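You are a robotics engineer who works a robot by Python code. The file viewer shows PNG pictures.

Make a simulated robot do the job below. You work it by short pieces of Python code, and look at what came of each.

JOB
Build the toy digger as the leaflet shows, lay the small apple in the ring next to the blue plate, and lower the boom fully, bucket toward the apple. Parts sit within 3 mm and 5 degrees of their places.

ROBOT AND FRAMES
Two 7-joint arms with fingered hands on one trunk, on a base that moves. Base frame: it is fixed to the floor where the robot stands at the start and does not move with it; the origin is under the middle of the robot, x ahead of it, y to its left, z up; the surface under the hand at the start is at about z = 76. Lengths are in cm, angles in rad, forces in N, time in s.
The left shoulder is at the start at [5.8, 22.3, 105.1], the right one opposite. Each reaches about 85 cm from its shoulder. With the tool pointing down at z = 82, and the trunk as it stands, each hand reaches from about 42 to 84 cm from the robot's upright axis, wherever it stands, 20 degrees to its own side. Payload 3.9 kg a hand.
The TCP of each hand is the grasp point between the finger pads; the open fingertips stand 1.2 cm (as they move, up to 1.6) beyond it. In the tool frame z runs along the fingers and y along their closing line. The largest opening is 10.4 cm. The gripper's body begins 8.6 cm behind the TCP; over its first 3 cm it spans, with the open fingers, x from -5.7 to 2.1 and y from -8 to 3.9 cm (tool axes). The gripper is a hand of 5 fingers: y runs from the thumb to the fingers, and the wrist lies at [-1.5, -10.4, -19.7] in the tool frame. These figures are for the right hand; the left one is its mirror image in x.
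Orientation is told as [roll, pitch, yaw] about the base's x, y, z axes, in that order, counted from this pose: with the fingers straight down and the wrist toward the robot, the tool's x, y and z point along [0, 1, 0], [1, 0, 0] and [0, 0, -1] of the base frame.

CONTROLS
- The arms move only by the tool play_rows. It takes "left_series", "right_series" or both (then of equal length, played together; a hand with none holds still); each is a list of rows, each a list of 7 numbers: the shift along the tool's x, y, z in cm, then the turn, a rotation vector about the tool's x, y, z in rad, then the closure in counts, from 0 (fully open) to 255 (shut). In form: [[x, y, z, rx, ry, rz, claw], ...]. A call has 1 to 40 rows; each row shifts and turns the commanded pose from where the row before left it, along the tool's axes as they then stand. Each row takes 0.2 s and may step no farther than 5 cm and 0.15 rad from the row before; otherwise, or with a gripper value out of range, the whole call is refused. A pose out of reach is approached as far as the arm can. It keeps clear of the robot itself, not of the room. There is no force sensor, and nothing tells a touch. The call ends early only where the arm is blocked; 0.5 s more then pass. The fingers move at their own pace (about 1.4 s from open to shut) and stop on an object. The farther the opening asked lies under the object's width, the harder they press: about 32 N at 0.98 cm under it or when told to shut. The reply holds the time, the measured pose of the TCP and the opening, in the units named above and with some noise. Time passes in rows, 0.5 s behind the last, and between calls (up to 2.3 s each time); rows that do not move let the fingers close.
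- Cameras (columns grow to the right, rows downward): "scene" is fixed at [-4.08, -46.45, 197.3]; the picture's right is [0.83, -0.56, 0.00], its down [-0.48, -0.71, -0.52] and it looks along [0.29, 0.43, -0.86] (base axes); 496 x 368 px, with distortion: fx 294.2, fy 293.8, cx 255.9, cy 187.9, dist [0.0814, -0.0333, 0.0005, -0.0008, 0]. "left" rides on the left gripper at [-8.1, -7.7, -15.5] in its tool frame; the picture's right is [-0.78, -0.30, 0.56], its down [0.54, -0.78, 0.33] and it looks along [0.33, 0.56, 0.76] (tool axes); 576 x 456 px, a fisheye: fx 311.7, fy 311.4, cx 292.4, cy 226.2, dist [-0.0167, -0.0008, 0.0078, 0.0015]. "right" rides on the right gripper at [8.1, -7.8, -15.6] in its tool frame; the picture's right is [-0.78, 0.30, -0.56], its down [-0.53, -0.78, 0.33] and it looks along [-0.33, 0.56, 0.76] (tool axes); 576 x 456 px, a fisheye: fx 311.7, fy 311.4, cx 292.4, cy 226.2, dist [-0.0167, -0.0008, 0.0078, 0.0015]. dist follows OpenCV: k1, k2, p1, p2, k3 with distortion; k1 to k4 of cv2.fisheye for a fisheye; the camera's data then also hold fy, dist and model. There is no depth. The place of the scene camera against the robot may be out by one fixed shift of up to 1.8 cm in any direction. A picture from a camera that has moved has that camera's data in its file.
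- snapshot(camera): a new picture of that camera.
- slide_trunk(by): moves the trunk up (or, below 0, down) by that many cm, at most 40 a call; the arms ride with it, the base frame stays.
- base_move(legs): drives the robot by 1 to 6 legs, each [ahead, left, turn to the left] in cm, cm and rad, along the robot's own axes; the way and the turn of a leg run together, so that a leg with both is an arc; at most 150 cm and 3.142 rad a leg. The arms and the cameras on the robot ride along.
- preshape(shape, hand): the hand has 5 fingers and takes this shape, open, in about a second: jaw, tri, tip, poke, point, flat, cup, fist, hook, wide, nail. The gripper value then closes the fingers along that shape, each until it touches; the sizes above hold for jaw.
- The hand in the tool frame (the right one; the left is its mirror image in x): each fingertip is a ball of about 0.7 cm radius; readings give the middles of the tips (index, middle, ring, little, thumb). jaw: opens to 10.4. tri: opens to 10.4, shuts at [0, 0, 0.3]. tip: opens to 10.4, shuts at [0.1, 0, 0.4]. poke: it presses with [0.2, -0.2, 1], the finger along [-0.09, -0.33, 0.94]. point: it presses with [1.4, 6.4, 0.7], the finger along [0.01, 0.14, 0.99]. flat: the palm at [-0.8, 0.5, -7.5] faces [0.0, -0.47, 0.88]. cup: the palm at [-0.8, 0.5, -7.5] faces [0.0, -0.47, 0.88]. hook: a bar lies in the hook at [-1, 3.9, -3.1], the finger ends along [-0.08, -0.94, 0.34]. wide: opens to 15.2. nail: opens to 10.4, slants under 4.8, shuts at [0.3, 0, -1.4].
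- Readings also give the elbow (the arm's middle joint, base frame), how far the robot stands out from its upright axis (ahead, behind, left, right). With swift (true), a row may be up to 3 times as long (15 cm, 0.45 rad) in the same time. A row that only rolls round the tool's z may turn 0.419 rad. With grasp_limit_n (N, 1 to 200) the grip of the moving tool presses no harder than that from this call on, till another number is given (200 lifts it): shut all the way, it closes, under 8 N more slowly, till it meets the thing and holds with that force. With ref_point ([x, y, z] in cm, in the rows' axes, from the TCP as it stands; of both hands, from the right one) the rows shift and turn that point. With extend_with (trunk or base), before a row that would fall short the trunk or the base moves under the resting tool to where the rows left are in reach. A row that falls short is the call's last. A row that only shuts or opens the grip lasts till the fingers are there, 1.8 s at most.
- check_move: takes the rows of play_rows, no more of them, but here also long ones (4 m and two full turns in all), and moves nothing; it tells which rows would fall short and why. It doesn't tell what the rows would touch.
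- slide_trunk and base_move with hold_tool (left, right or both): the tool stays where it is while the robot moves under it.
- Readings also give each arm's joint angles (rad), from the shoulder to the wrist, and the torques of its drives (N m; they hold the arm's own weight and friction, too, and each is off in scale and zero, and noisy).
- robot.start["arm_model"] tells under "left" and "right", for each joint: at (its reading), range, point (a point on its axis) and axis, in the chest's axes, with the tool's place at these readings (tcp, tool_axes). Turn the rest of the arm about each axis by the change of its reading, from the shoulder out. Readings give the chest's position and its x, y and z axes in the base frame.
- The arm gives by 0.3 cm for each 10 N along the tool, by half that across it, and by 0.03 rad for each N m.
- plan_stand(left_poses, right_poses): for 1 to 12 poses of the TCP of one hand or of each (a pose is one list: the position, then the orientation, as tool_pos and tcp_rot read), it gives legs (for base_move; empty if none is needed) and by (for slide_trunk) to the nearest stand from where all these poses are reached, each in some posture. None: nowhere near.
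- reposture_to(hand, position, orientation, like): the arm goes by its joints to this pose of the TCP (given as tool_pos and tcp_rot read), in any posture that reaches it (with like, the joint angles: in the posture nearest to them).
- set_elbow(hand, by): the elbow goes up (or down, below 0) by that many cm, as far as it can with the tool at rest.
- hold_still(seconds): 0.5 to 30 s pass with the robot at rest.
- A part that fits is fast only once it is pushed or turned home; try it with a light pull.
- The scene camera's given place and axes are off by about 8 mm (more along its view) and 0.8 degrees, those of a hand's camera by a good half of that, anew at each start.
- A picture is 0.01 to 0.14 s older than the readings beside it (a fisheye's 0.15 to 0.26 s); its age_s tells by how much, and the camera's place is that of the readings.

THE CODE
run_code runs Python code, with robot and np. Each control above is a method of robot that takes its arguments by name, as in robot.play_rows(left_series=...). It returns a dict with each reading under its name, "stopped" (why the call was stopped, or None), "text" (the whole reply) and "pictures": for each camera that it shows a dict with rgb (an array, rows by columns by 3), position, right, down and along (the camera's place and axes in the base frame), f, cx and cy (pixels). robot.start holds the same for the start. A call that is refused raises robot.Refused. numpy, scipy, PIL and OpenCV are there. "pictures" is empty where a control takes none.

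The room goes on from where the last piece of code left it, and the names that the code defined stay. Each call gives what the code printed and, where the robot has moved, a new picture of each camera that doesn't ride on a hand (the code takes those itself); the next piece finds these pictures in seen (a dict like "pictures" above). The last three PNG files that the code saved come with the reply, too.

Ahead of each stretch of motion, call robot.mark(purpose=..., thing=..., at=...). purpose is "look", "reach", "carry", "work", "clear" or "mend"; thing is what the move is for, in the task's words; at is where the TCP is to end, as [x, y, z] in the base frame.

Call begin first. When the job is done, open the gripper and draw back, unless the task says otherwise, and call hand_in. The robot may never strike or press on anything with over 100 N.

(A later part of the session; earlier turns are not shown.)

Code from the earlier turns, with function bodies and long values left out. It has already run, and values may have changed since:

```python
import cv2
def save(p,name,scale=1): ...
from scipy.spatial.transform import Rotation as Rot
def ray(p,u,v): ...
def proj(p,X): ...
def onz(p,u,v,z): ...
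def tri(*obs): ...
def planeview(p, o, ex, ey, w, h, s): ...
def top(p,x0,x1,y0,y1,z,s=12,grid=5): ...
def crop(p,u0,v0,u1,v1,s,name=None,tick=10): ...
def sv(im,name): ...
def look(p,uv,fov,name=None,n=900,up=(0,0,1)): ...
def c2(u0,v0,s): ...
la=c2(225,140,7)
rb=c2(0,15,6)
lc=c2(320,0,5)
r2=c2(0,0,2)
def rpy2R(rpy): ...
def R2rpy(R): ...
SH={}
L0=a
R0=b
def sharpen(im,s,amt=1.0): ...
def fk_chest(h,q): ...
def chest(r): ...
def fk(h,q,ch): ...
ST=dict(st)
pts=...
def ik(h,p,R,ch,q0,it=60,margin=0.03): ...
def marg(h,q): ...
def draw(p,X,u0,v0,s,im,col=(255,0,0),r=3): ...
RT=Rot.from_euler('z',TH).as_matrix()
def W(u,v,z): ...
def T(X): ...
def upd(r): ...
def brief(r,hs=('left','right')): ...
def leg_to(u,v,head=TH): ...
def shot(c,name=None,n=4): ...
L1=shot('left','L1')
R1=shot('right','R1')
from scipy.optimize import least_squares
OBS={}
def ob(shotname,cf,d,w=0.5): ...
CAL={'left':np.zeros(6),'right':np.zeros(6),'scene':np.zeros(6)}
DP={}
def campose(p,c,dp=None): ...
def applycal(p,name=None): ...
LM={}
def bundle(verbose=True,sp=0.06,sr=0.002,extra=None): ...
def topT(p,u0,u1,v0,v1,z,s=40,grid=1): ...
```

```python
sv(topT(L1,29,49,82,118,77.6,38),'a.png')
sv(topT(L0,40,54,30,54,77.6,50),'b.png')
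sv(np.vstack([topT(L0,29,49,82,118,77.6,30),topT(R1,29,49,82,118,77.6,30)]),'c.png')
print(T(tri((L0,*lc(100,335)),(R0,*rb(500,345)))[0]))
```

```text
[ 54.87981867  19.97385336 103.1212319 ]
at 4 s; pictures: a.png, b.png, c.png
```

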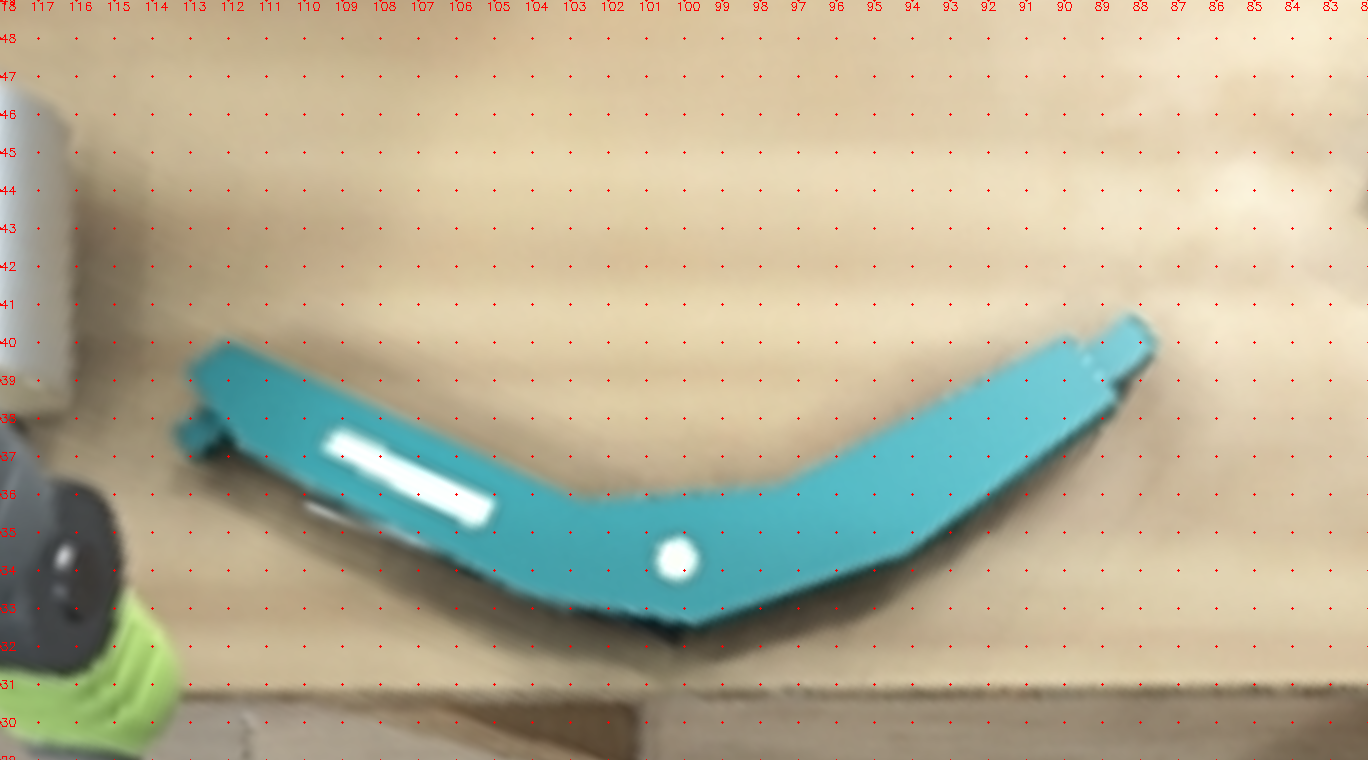

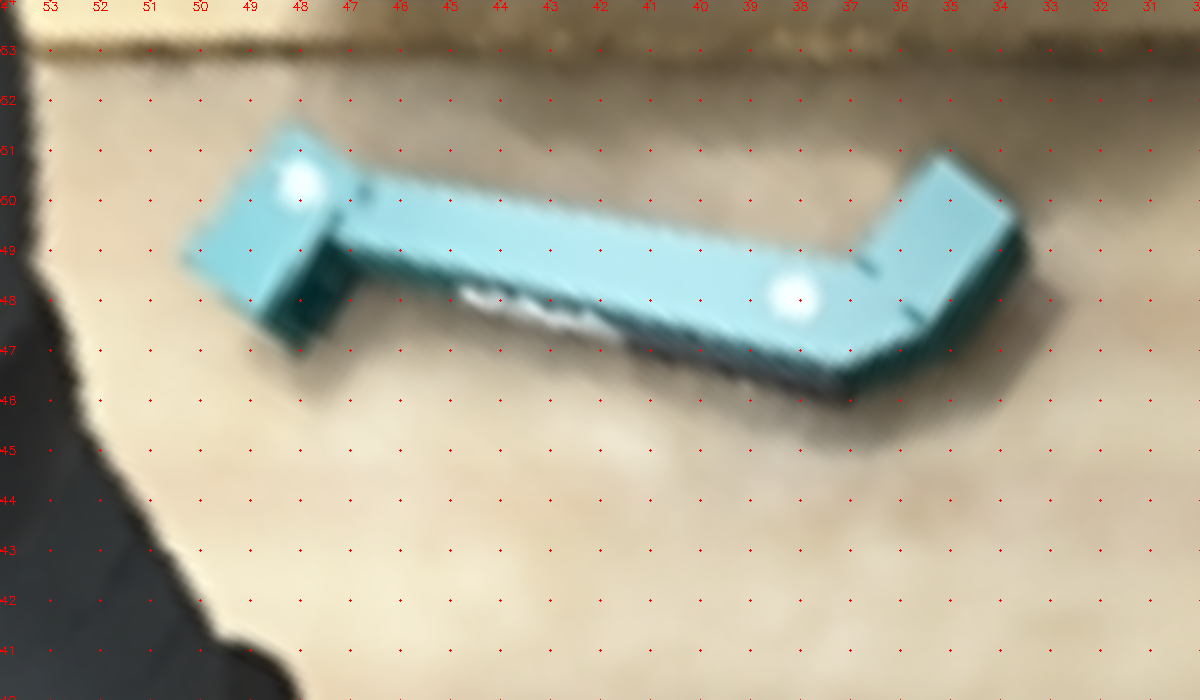

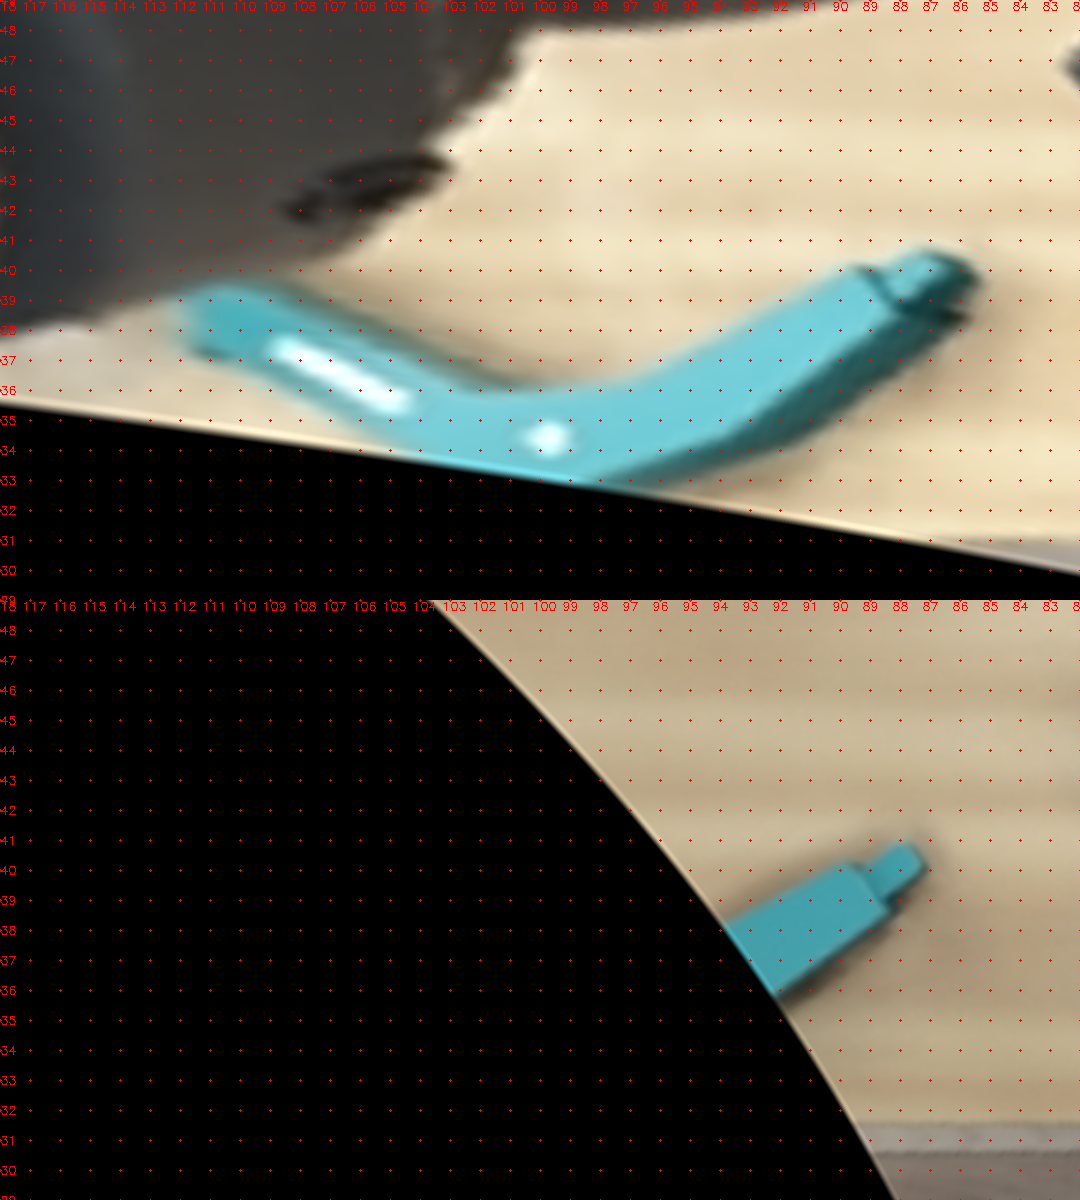

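```python
from scipy.spatial.transform import Slerp
def RTo(yaw=0,pitch=0,roll=0): return rpy2R(np.radians([roll,pitch,yaw]))   # in table frame
def Raxes(y,z):
    z=np.array(z,float);z/=np.linalg.norm(z);y=np.array(y,float);y=y-z*(y@z);y/=np.linalg.norm(y);return np.stack([np.cross(y,z),y,z],1)
def meas(h,r=None):
    r=r or ST; return T(r[h+'_tool_pos']),RT.T@rpy2R(r[h+'_tcp_rot'])
CMD={h:list(meas(h))+[0] for h in('left','right')}
def ang(A,B): return np.linalg.norm(Rot.from_matrix(A.T@B).as_rotvec())
def path(h,wps,v=4.0,w=0.13,sm=2.0,n=None):
    # wps: list of dict(p,R,c,v) in table frame
    p,R,c=CMD[h]; ts=[0];ps=[p];Rs=[R];cs=[c]
    for x in wps:
        p2=np.array(x.get('p',ps[-1]),float);R2=x.get('R',Rs[-1]);c2_=x.get('c',cs[-1])
        dt=max(np.linalg.norm(p2-ps[-1])/x.get('v',v),ang(Rs[-1],R2)/x.get('w',w),x.get('t',1e-3))
        ts.append(ts[-1]+dt);ps.append(p2);Rs.append(R2);cs.append(c2_)
    ts=np.array(ts);N=n or max(1,int(np.ceil(ts[-1]+sm-1e-6))); sm=min(sm,N-0.5) ; ts=ts*(N-sm)/ts[-1]
    sl=Slerp(ts,Rot.from_matrix(Rs));ps=np.array(ps);out=[]
    for k in range(1,N+1):
        tt=np.clip(k-np.linspace(0,sm,11),0,ts[-1])
        out.append((np.array([np.interp(tt,ts,ps[:,i]).mean() for i in range(3)]),sl(tt).mean().as_matrix(),float(np.interp(tt,ts,cs).mean())))
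    return out
def rows_of(h,pp):
    p,R,c=CMD[h];rows=[]
    for p2,R2,c2_ in pp:
        rows.append([float(x) for x in np.r_[R.T@(p2-p),Rot.from_matrix(R.T@R2).as_rotvec()]]+[int(round(c2_))]);p,R=p2,R2
    return rows
def plan(left=None,right=None,**kw):
    d={h:w_ for h,w_ in(('left',left),('right',right)) if w_}
    pp={h:path(h,w_,**kw) for h,w_ in d.items()}; N=max(len(x) for x in pp.values())
    kw2=dict(kw);kw2['n']=N
    return {h:(x if len(x)==N else path(h,d[h],**kw2)) for h,x in pp.items()}
def check(pp):
    r=robot.check_move(**{h+'_series':rows_of(h,x)[:40] for h,x in pp.items()}); print([len(x) for x in pp.values()],r['text']); return r
LOG=[]
def play(pp,quiet=False,**kw):
    N=len(next(iter(pp.values())))
    for i in range(0,N,40):
        seg={h:x[i:i+40] for h,x in pp.items()}
        r=upd(robot.play_rows(**{h+'_series':rows_of(h,x) for h,x in seg.items()},**kw))
        for h,x in seg.items(): CMD[h]=[x[-1][0],x[-1][1],int(round(x[-1][2]))]
        LOG.append({k:v for k,v in r.items() if k!='pictures'})
        if r['stopped']:
            print('STOPPED',r['text'])
            for h in seg: CMD[h][:2]=meas(h)
            break
    if not quiet:
        brief(r,tuple(pp))
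        for h in pp:
            p,R=meas(h); print('  err',(p-CMD[h][0]).round(2),np.degrees(Rot.from_matrix(R@CMD[h][1].T).as_rotvec()).round(2),'tq',r[h+'_joint torques'])
    return r
def go(left=None,right=None,limit=None,quiet=False,**kw):
    return play(plan(left,right,**kw),quiet=quiet,**({'grasp_limit_n':limit} if limit else {}))
def grip(h,c,limit=None,n=1):
    return play({h:[(CMD[h][0],CMD[h][1],c)]*n},**({'grasp_limit_n':limit} if limit else {}))
def mark(purpose,thing,pT): robot.mark(purpose=purpose,thing=thing,at=[float(x) for x in W(*pT)])
cwc=T(np.mean([LM['cw%d'%i] for i in(1,2,3,4)],0)); d=T(LM['cw1']+LM['cw2']-LM['cw3']-LM['cw4']); cwy=np.degrees(np.arctan2(d[1],d[0])); print(cwc,cwy,np.linalg.norm(d)/2)
Rcw=RTo(cwy)
pp=plan(right=[dict(p=[cwc[0],cwc[1],87],R=Rcw)]); check(pp)
```

```text
[43.48542057 75.54959694 78.89254381] 47.638290101290735 11.529210810441219
[9] every row is in reach
right fingertips at the last pose, as now bent (base frame): [[36.7, 85.4, 86.7], [38.2, 84.5, 86.6], [39.6, 83.5, 87.1], [40.7, 82.5, 89.0], [30.5, 75.5, 86.8]]
at 4 s; pictures: scene
```

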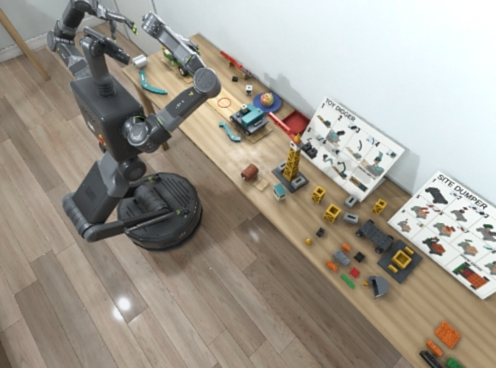

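```python
mark('reach','counterweight',[cwc[0],cwc[1],77.6])
r=upd(robot.preshape(shape='wide',hand='right')); print(r['right_fingertips'],r['right_opening'])
r=go(right=[dict(p=[cwc[0],cwc[1],86],R=Rcw,c=20)]); print(r['right_fingertips'])
R2=shot('right','R2');L2=shot('left','L2')
save(R2,'a.png',2);save(L2,'b.png',2)
```

```text
[[0.67, 8.11, -1.38], [-1.11, 8.18, -1.27], [-2.84, 8.2, -1.6], [-4.54, 7.44, -3.51], [-0.15, -8.25, -1.5]] 15.08
t 8.0 stopped None base [-5.86, 62.41, 0.127] chest [-4.03, 62.6, 105.94]
right T [43.41 75.51 86.02] rpyT [-0.2  0.  47.6] open 14.14 q [1.792, 0.178, -1.613, 1.908, -2.073, 1.147, -2.107] elbT [ 40.  36. 107.]
  err [-0.08 -0.04  0.02] [-0.15 -0.17 -0.04] tq [14.41, -0.15, 6.86, -0.37, -0.57, -0.28, -0.09]
[[0.61, 7.72, -1.03], [-1.03, 7.73, -0.78], [-2.85, 7.75, -1.12], [-4.4, 7.26, -3.29], [0.02, -7.86, -0.98]]
at 8 s; pictures: scene, a.png, b.png
```

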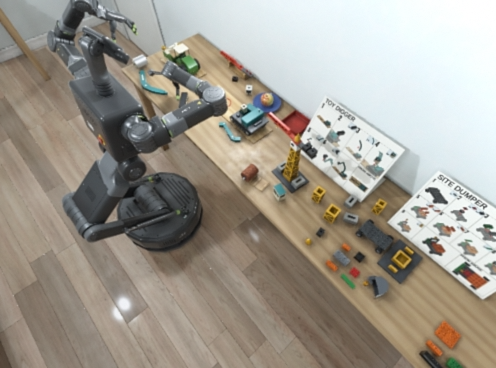

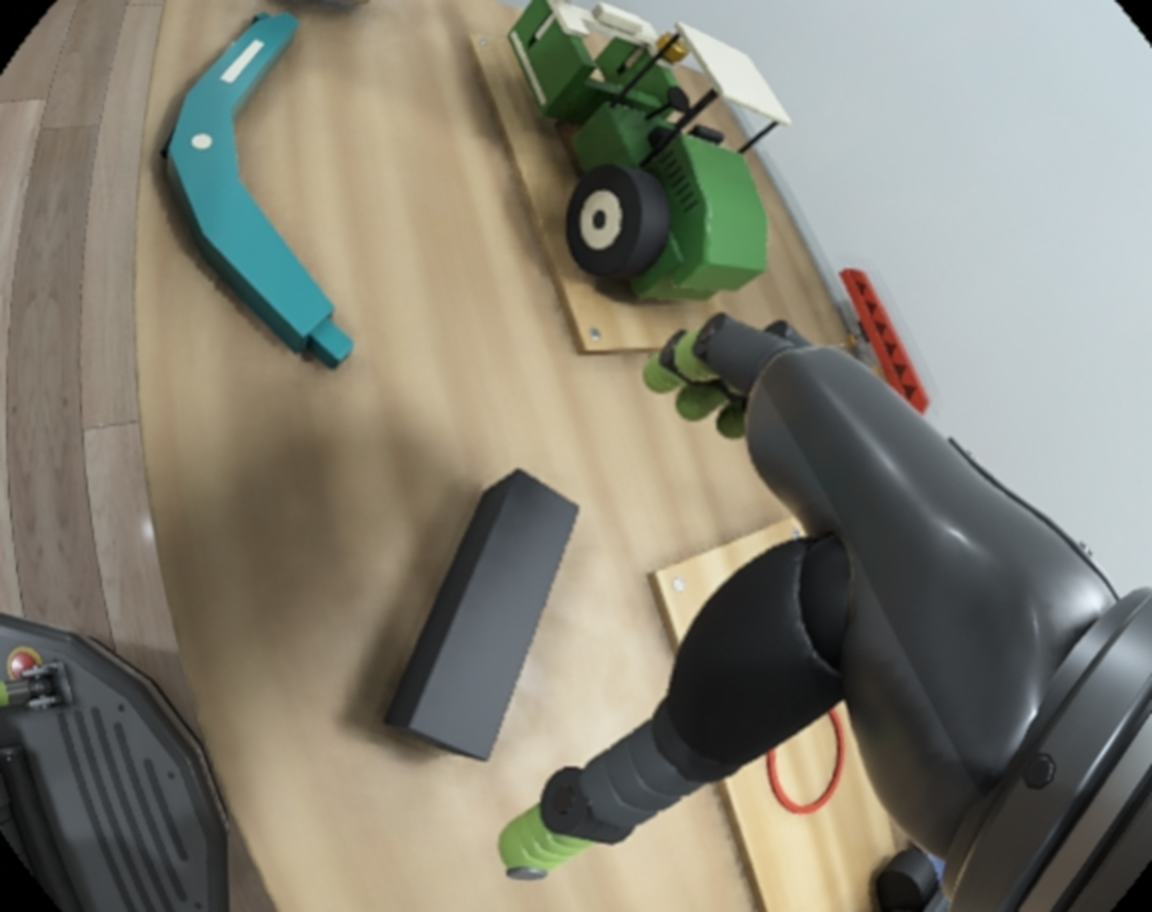

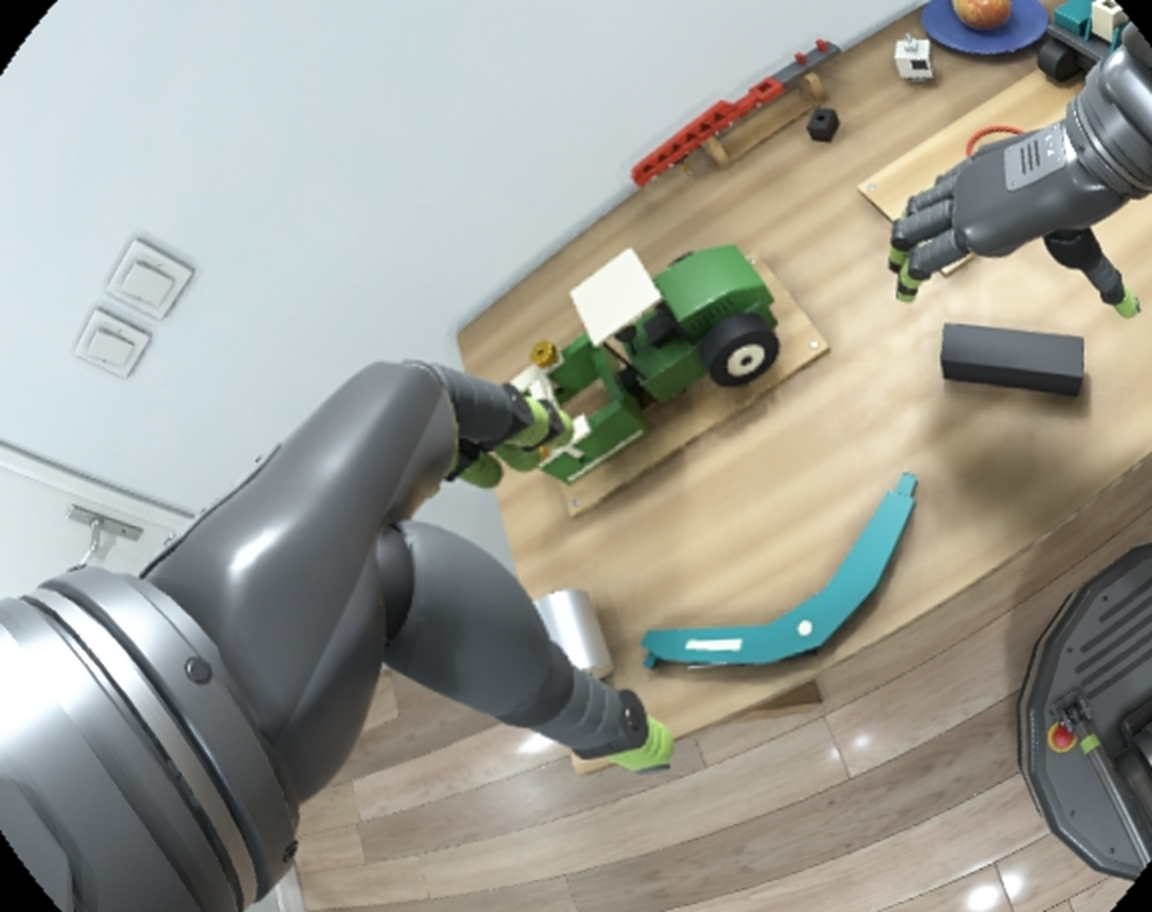

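```python
R2=shot('right','R2')
print(T(R2['raw']['position']))
crop(R2,180,220,360,390,7,'a.png')
crop(R2,70,0,200,195,7,'b.png')
crop(R2,230,0,410,185,7,'c.png')
for k in LM:
    uv=proj(R2,LM[k])
    if 0<uv[0]<576 and 0<uv[1]<456: print(k,uv.round(1))
```

```text
[ 32.14072311  75.2539628  101.39      ]
stem [500.9 396.1]
apple c [488.7 398.3]
cw1 [289.5 253.4]
cw2 [258.8 234.8]
cw3 [204.9 363.7]
cw4 [244.3 379.7]
screwFN [338.4 291.6]
boom dot [100.9  72.2]
cw3b [192.4 360.4]
screwFF [396.4 266.4]
ring [402.8 375.1]
rscrew1 [296.  167.8]
rscrew2 [360.8 167.2]
rhub [298.6 111. ]
roof1 [394.3  63.1]
roof2 [371.5  29.6]
roof3 [336.5  14.1]
roof4 [360.8  47.6]
at 8 s; pictures: a.png, b.png, c.png
```

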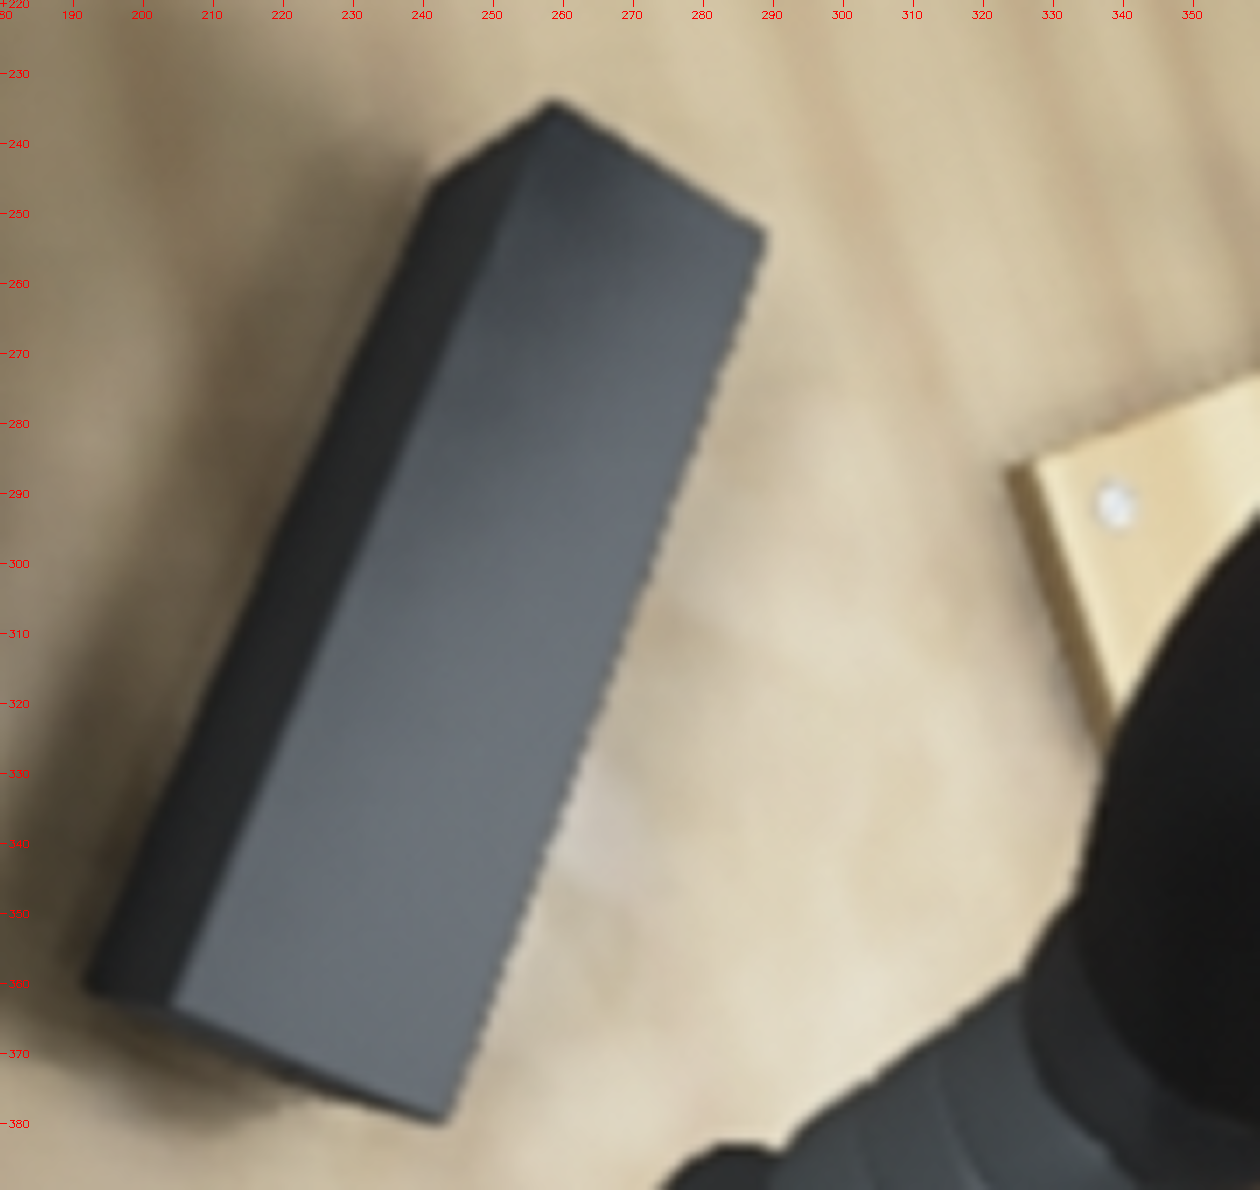

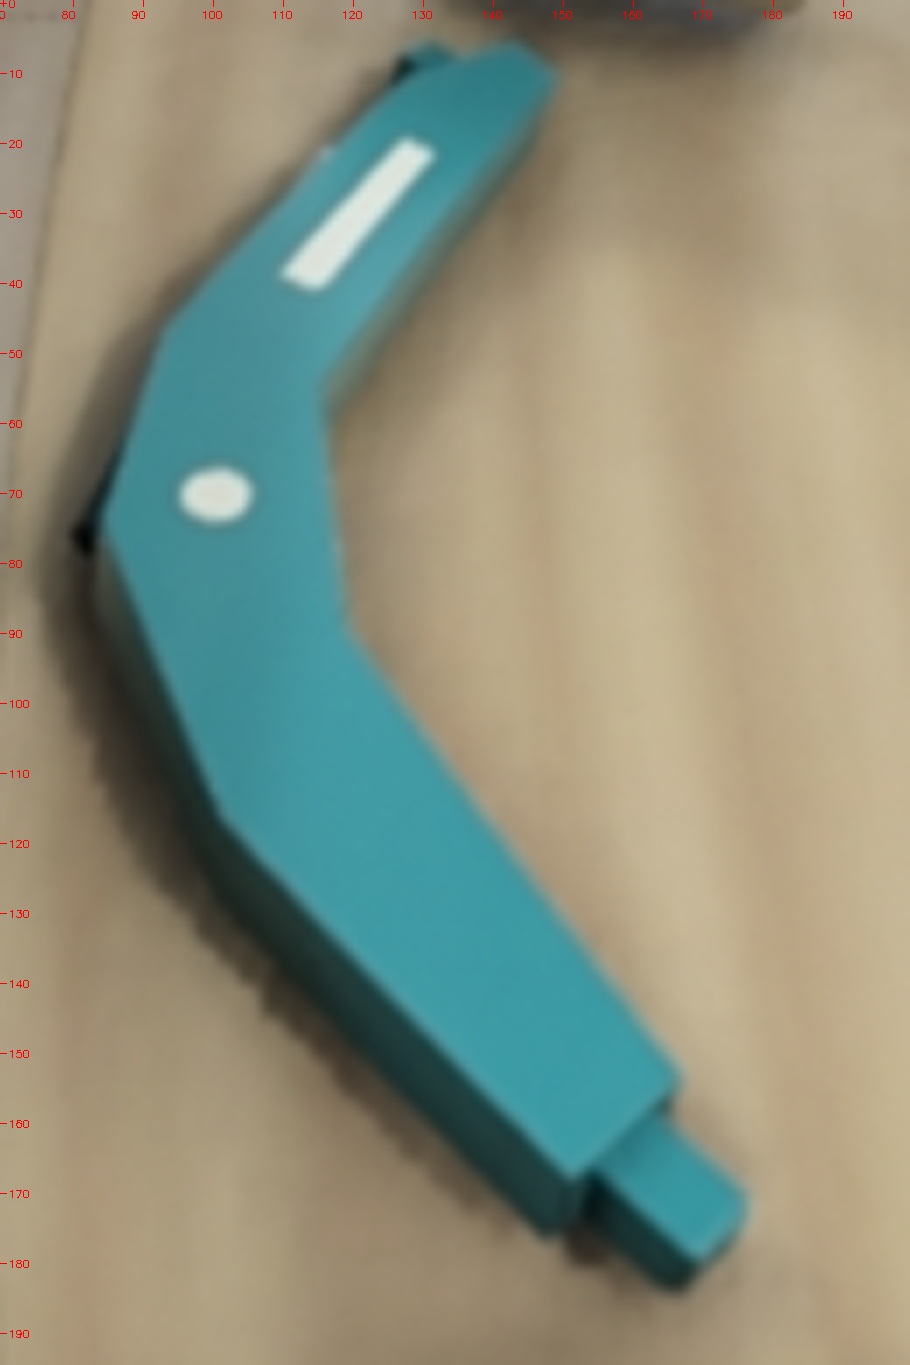

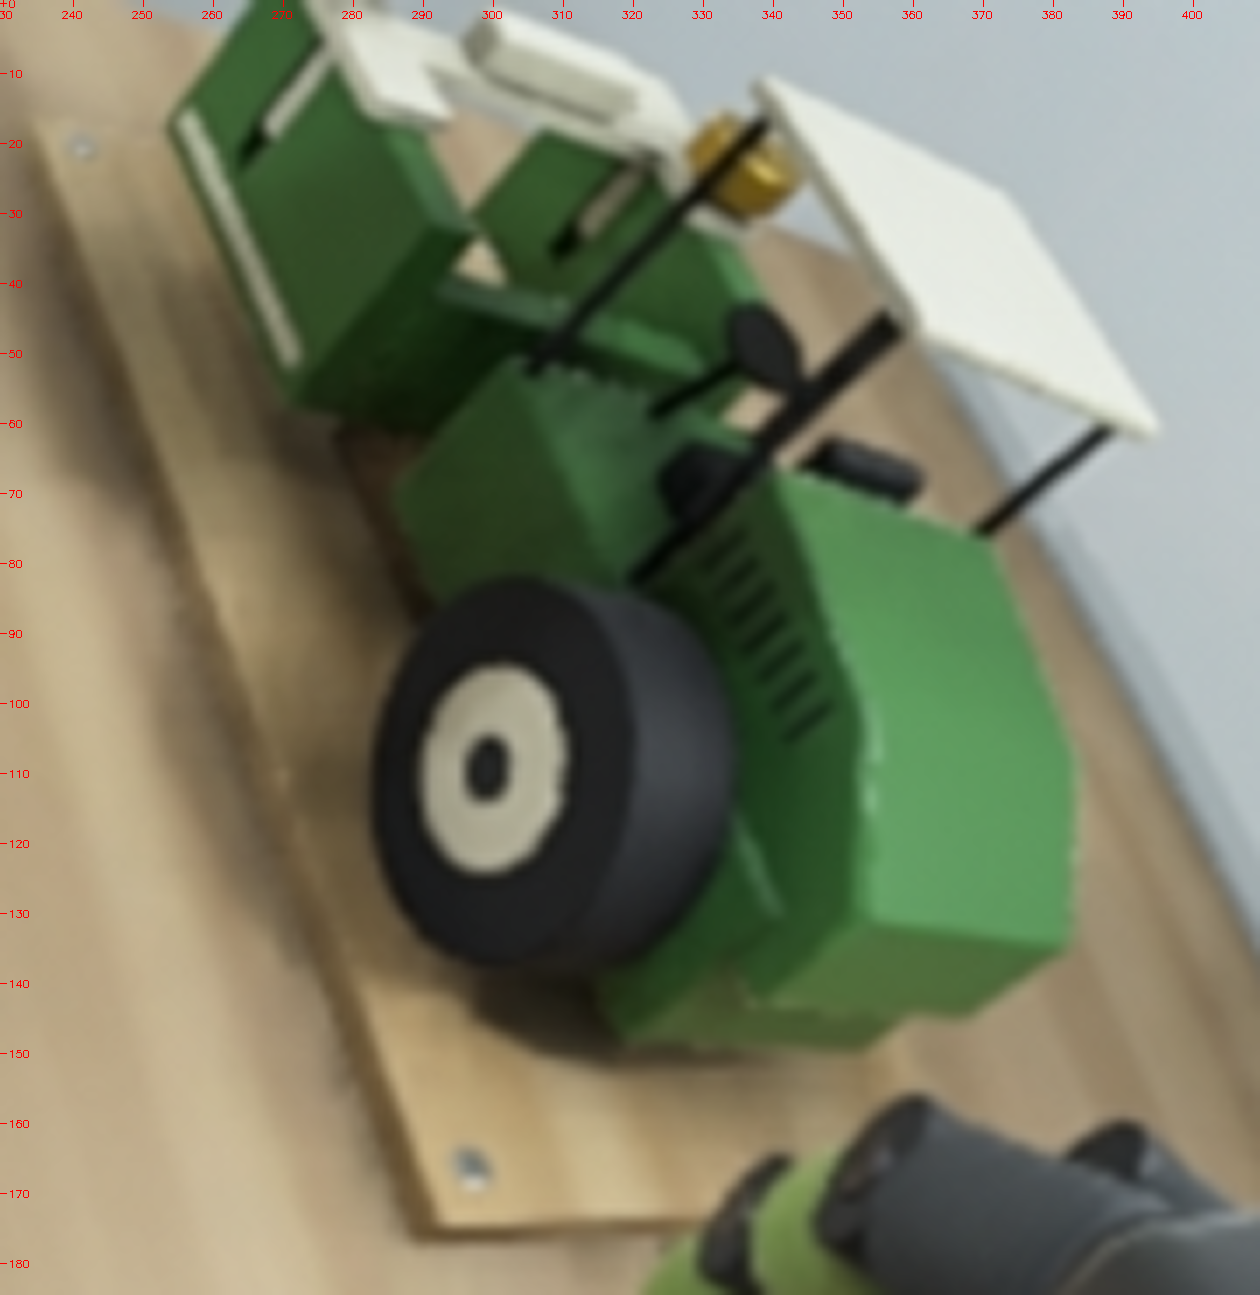

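```python
ob('R2',c2(180,220,7),{'cw1':(769,231),'cw2':(554,95),'cw3':(172,1003),'cw4':(446,1123),'cw3b':(80,988),'screwFN':(1116,505),'cw2b':(430,183)})
ob('L1',c2(420,0,7),{'cw2b':(366,1325)})
ob('R2',c2(70,0,7),{'boom dot':(216,494),'bo2':(222,818),'bo3':(103,518),'bi1':(685,1080),'bo1':(573,1175),'bi2':(350,628),'logo':(358,214)})
ob('L1',c2(275,110,6),{'bo2':(977,1100),'bo3':(817,1274),'bi1':(1016,814),'bo1':(1097,836),'bi2':(828,1104),'logo':(494,1274),'rscrew3':(78,846)})
ob('R1',c2(0,130,5),{'bi1':(145,688),'bo1':(150,768)},0.8)
ob('R2',c2(230,0,7),{'rscrew1':(472,1169),'rhub':(488,768),'rscrew3':(82,147),'roof1':(1160,430),'roof2':(1005,193),'roof3':(764,76),'roof4':(920,320)})
bundle()
```

```text
left [ 0.1145 -0.1958 -1.0346 -0.0016  0.0022 -0.0051] +- [0.2198 0.185  0.2194 0.0031 0.0032 0.0022]
right [-0.5765 -0.1919  0.6976 -0.0001 -0.0053  0.0071] +- [0.192  0.187  0.2149 0.0032 0.0028 0.0021]
scene [-0. -0.  0. -0.  0. -0.] +- [1.5   1.5   1.5   0.012 0.012 0.012]
screw far [66.77 29.42 76.21] {'L0': 0.0, 'R0': 0.0}
screw near [55.21 29.36 76.08] {'L0': 0.3, 'R0': 0.2}
deck far rear [67.   30.76 81.93] {'L0': 0.2, 'R0': 0.2}
deck near rear [54.78 30.68 81.79] {'L0': 0.1, 'R0': 0.1}
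exhaust [64.87 36.2  87.18] {'L0': 0.1, 'R0': 0.1}
stem [78.77 45.29 81.51] {'L0': 0.1, 'R0': 0.1}
apple c [78.72 45.04 79.12] {'L0': 0.2, 'R0': 0.2}
hub [54.72 34.21 78.29] {'L0': 0.3, 'R0': 0.3}
cab roof a [41.61 -0.09 81.55] {'L0': 0.2, 'R1': 2.1, 'R0': 0.4}
cab roof b [44.98 -0.91 81.63] {'L0': 0.1, 'R1': 0.1, 'R0': 0.1}
cab roof c [43.51 -6.2  81.81] {'L0': 0.5, 'R1': 1.3, 'R0': 0.2}
cab roof d [40.17 -5.37 81.65] {'L0': 0.3, 'R1': 0.3, 'R0': 0.1}
hubF [54.51 46.89 78.72] {'L0': 0.5, 'L1': 0.1, 'R1': 0.4}
stick dot2 [50.09 47.9  77.82] {'L0': 0.0, 'R1': 0.0}
pin [58.75 43.6  84.27] {'L0': 0.4, 'L1': 0.4}
crane b1 [49.33  9.15 76.03] {'L0': 0.5, 'R1': 0.4, 'R0': 0.3}
crane b2 [60.14  8.33 76.09] {'L0': 0.1, 'R1': 0.5, 'R0': 0.3}
crane b3 [48.06 -6.3  76.26] {'L0': 0.3, 'R1': 0.6, 'R0': 0.2}
slot1 [54.61  6.63 79.04] {'L0': 0.2, 'R0': 0.2}
cw1 [48.38 78.68 79.07] {'L0': 0.6, 'L1': 0.3, 'R1': 0.2, 'R2': 0.1}
cw2 [46.   80.87 78.99] {'L0': 0.3, 'L1': 0.3, 'R1': 0.2, 'R2': 0.1}
cw3 [38.25 72.38 79.04] {'L0': 0.2, 'L1': 0.2, 'R1': 0.3, 'R2': 0.2}
cw4 [40.66 70.17 79.07] {'L0': 0.5, 'L1': 0.1, 'R1': 0.3, 'R2': 0.2}
screwFN [54.76 73.76 76.64] {'L0': 0.2, 'L1': 0.0, 'R1': 0.5, 'R2': 0.3}
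boom dot [ 34.23 100.14  77.44] {'L0': 0.1, 'L1': 0.1, 'R2': 0.1}
cw3b [38.19 72.4  75.84] {'L0': 0.3, 'L1': 0.2, 'R2': 0.2}
screwFF [66.31 73.85 76.64] {'L1': 0.1, 'R1': 0.1}
ring [60.44 60.88 76.9 ] {'L1': 0.1, 'R1': 0.1}
rscrew1 [55.02 88.35 76.55] {'L1': 0.2, 'R1': 0.2, 'R2': 0.2}
rscrew2 [67.   88.42 76.48] {'L1': 0.1, 'R1': 0.1}
rhub [55.31 94.06 79.87] {'L1': 0.1, 'R1': 0.1, 'R2': 0.0}
roof1 [64.2  96.29 89.56] {'L1': 0.3, 'R1': 0.7, 'R2': 0.2}
roof2 [ 64.27 102.63  89.54] {'L1': 0.2, 'R1': 0.7, 'R2': 0.1}
roof3 [ 57.61 102.52  89.51] {'L1': 0.7, 'R1': 0.7, 'R2': 0.3}
roof4 [57.47 96.19 89.57] {'L1': 0.4, 'R1': 0.4, 'R2': 0.4}
cw2b [45.95 80.81 75.54] {'R2': 0.3, 'L1': 0.6}
bo2 [34.35 94.15 77.37] {'R2': 0.0, 'L1': 0.0}
bo3 [32.52 99.5  77.6 ] {'R2': 0.3, 'L1': 0.4}
bi1 [40.21 89.84 77.19] {'R2': 0.3, 'L1': 0.3, 'R1': 0.6}
bo1 [38.44 88.38 77.54] {'R2': 0.2, 'L1': 0.2, 'R1': 0.9}
bi2 [36.21 97.48 77.34] {'R2': 0.1, 'L1': 0.2}
logo [ 36.35 107.18  77.38] {'R2': 0.1, 'L1': 0.2}
rscrew3 [ 54.91 114.85  76.54] {'L1': 0.1, 'R2': 0.1}
cost 35.72487454496403 n 99
at 8 s; pictures: none, as the robot has not moved
```

```python
cwc=T(np.mean([LM['cw%d'%i] for i in(1,2,3,4)],0)); d=T(LM['cw1']+LM['cw2']-LM['cw3']-LM['cw4']); cwy=np.degrees(np.arctan2(d[1],d[0])); print(cwc,cwy)
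Rcw=RTo(cwy); g=cwc+0.15*Rcw[:,0]; g[2]=77.1
r=go(right=[dict(p=g,R=Rcw,c=30,v=3)]); print(r['right_fingertips'])
r=grip('right',255,limit=20); print(r['right_fingertips'])
R3=shot('right','R3');L3=shot('left','L3')
save(R3,'a.png',2);crop(L3,420,60,576,220,7,'b.png')
```

```text
[43.31912117 75.52652917 79.04000021] 47.70997544736222
t 9.4 stopped None base [-5.87, 62.41, 0.127] chest [-4.23, 62.7, 105.97]
right T [43.38 75.96 78.13] rpyT [-0.1 -2.9 47.7] open 13.73 q [1.635, 0.175, -1.735, 1.899, -2.347, 1.051, -2.018] elbT [ 40.  37. 102.]
  err [0.17 0.33 1.03] [ 2.04 -2.01  0.  ] tq [7.02, 0.08, -1.36, 0.19, 1.77, 1.46, -0.29]
[[0.49, 8.15, -1.2], [-0.99, 6.98, -0.49], [-2.68, 7.49, -0.99], [-4.4, 7.11, -3.06], [-0.06, -6.0, -0.1]]
t 12.0 stopped None base [-5.86, 62.41, 0.127] chest [-4.27, 62.68, 105.97]
right T [43.51 76.27 78.91] rpyT [ 0.3 -5.2 47.9] open 5.53 q [1.634, 0.187, -1.724, 1.913, -2.382, 1.038, -2.0] elbT [ 40.  36. 102.]
  err [0.3  0.64 1.81] [ 4.01 -3.25  0.19] tq [1.62, 0.09, -8.09, 0.88, 4.15, 2.7, -0.64]
[[0.56, 6.72, -0.19], [-1.19, 2.16, 0.19], [-2.68, 2.66, -0.01], [-4.22, 2.79, -1.18], [0.03, -1.58, 0.07]]
at 12 s; pictures: scene, a.png, b.png
```

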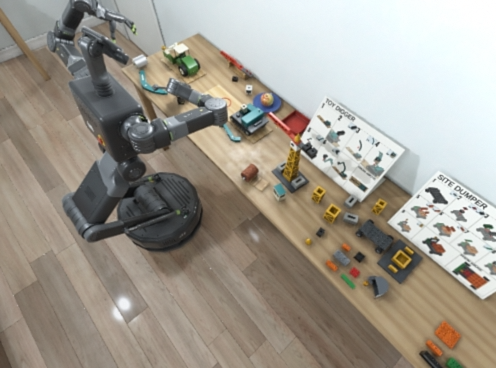

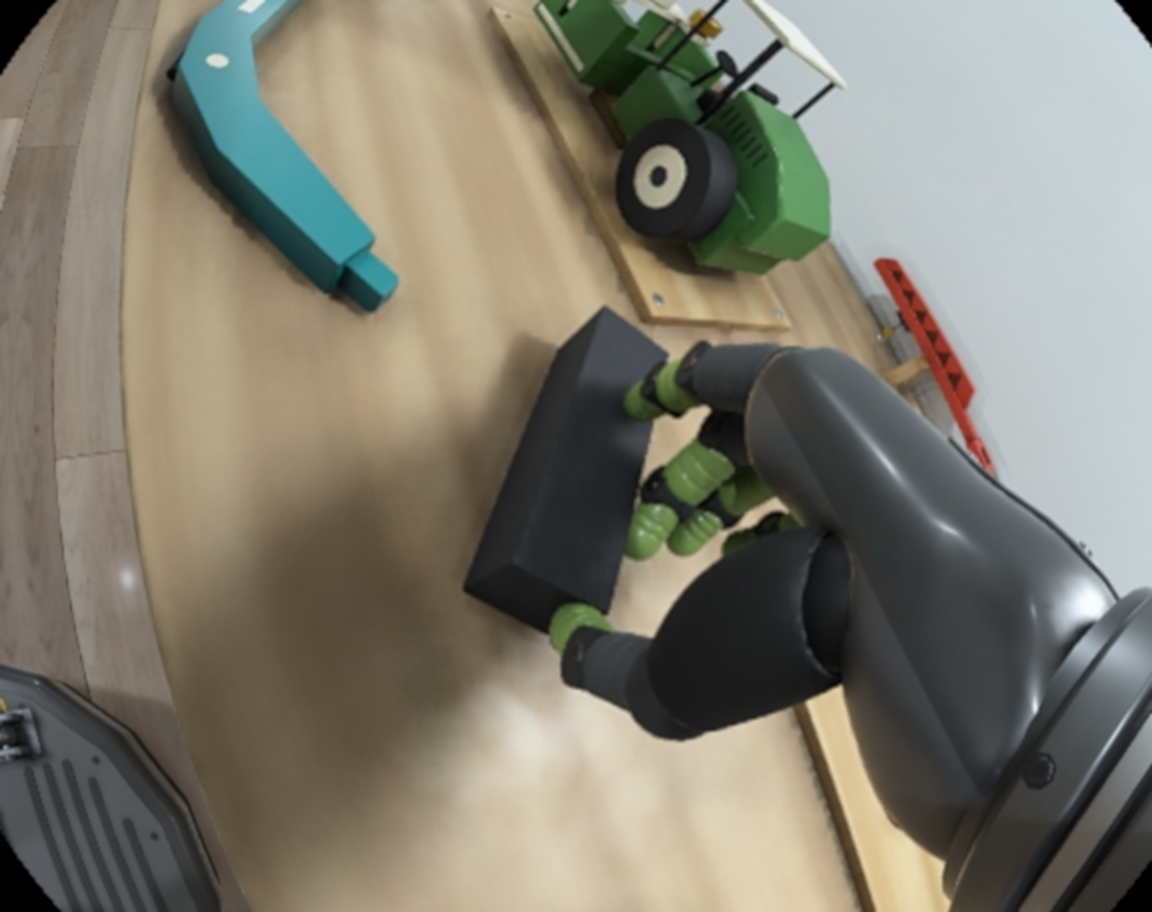

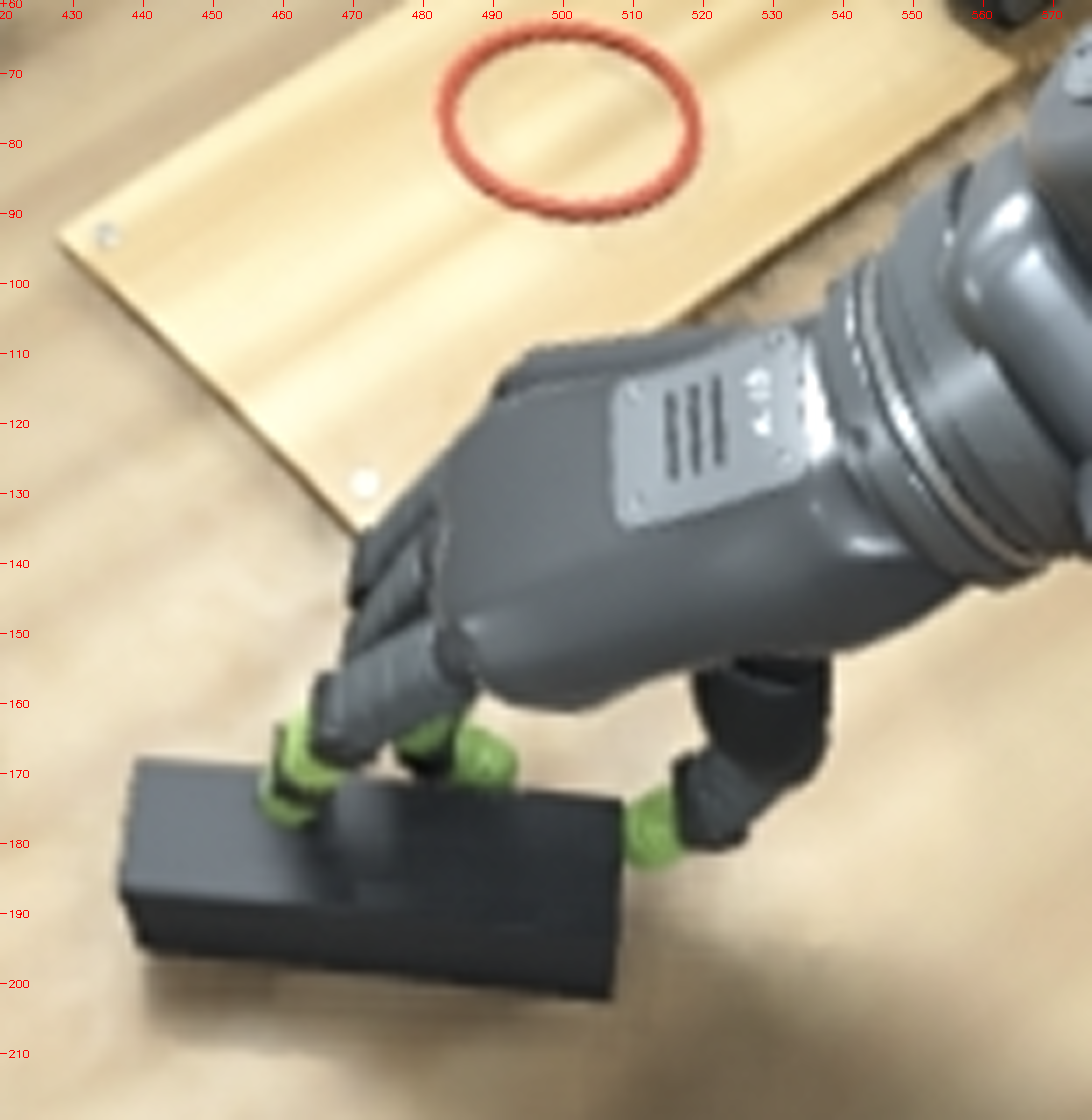

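```python
print(LOG[-2]['text']); 
def tips(h,r):
    R=rpy2R(r[h+'_tcp_rot']);t=np.array(r[h+'_tool_pos']); return t+np.array(r[h+'_fingertips'])@R.T
def showtips(p,h,box,s):
    im=crop(p,*box,s)
    for X in tips(h,p['st']):
        draw(p,X,box[0],box[1],s,im); draw(p,X,box[0],box[1],s,im,r=int(s*311*0.7/np.linalg.norm(X-p['position'])))
    return im
sv(showtips(R2,'right',(180,140,420,456),4),'a.png')
sv(np.vstack([showtips(L2,'right',(420,90,576,210),6),showtips(L3,'right',(420,90,576,210),6)]),'b.png')
sv(showtips(R3,'right',(210,130,420,390),5),'c.png')
```

```text
time: 9.4
left_tool_pos: [21.06, 104.01, 106.66]
left_tcp_rot: [-0.002, 0.002, 0.127]
left_opening: 10.37
left_shape: jaw
left_fingertips: [[-0.57, 5.83, 0.31], [1.06, 5.87, 0.41], [2.73, 5.99, 0.09], [4.31, 5.75, -1.9], [-0.03, -5.91, 0.19]]
left_joint angles: [0.311, 1.506, 0.81, 2.229, 1.719, -1.852, 0.641]
left_joint torques: [3.66, 13.12, 3.99, -2.12, -0.39, 0.55, 0.13]
left_elbow: [-5.66, 117.48, 104.95]
right_tool_pos: [33.8, 80.68, 78.13]
right_tcp_rot: [-0.002, -0.05, 0.955]
right_opening: 13.73
right_shape: wide
right_fingertips: [[0.49, 8.15, -1.2], [-0.99, 6.98, -0.49], [-2.68, 7.49, -0.99], [-4.4, 7.11, -3.06], [-0.06, -6.0, -0.1]]
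right_joint angles: [1.635, 0.175, -1.735, 1.899, -2.347, 1.051, -2.018]
right_joint torques: [7.02, 0.08, -1.36, 0.19, 1.77, 1.46, -0.29]
right_elbow: [35.37, 41.19, 101.67]
right joints allow a turn about the tool's z of: [2.094, -0.524]
trunk travel left (down, up): [-17.5, 21.6]
robot x, y, heading: [-5.87, 62.41, 0.127]
stands out: [50.5, 42.4, 62.1, 32.0]
chest position: [-4.23, 62.7, 105.97]
chest axes: [[0.9791, 0.1238, -0.1615], [-0.1257, 0.9921, -0.0016], [0.16, 0.0219, 0.9869]]
at 12 s; pictures: a.png, b.png, c.png
```

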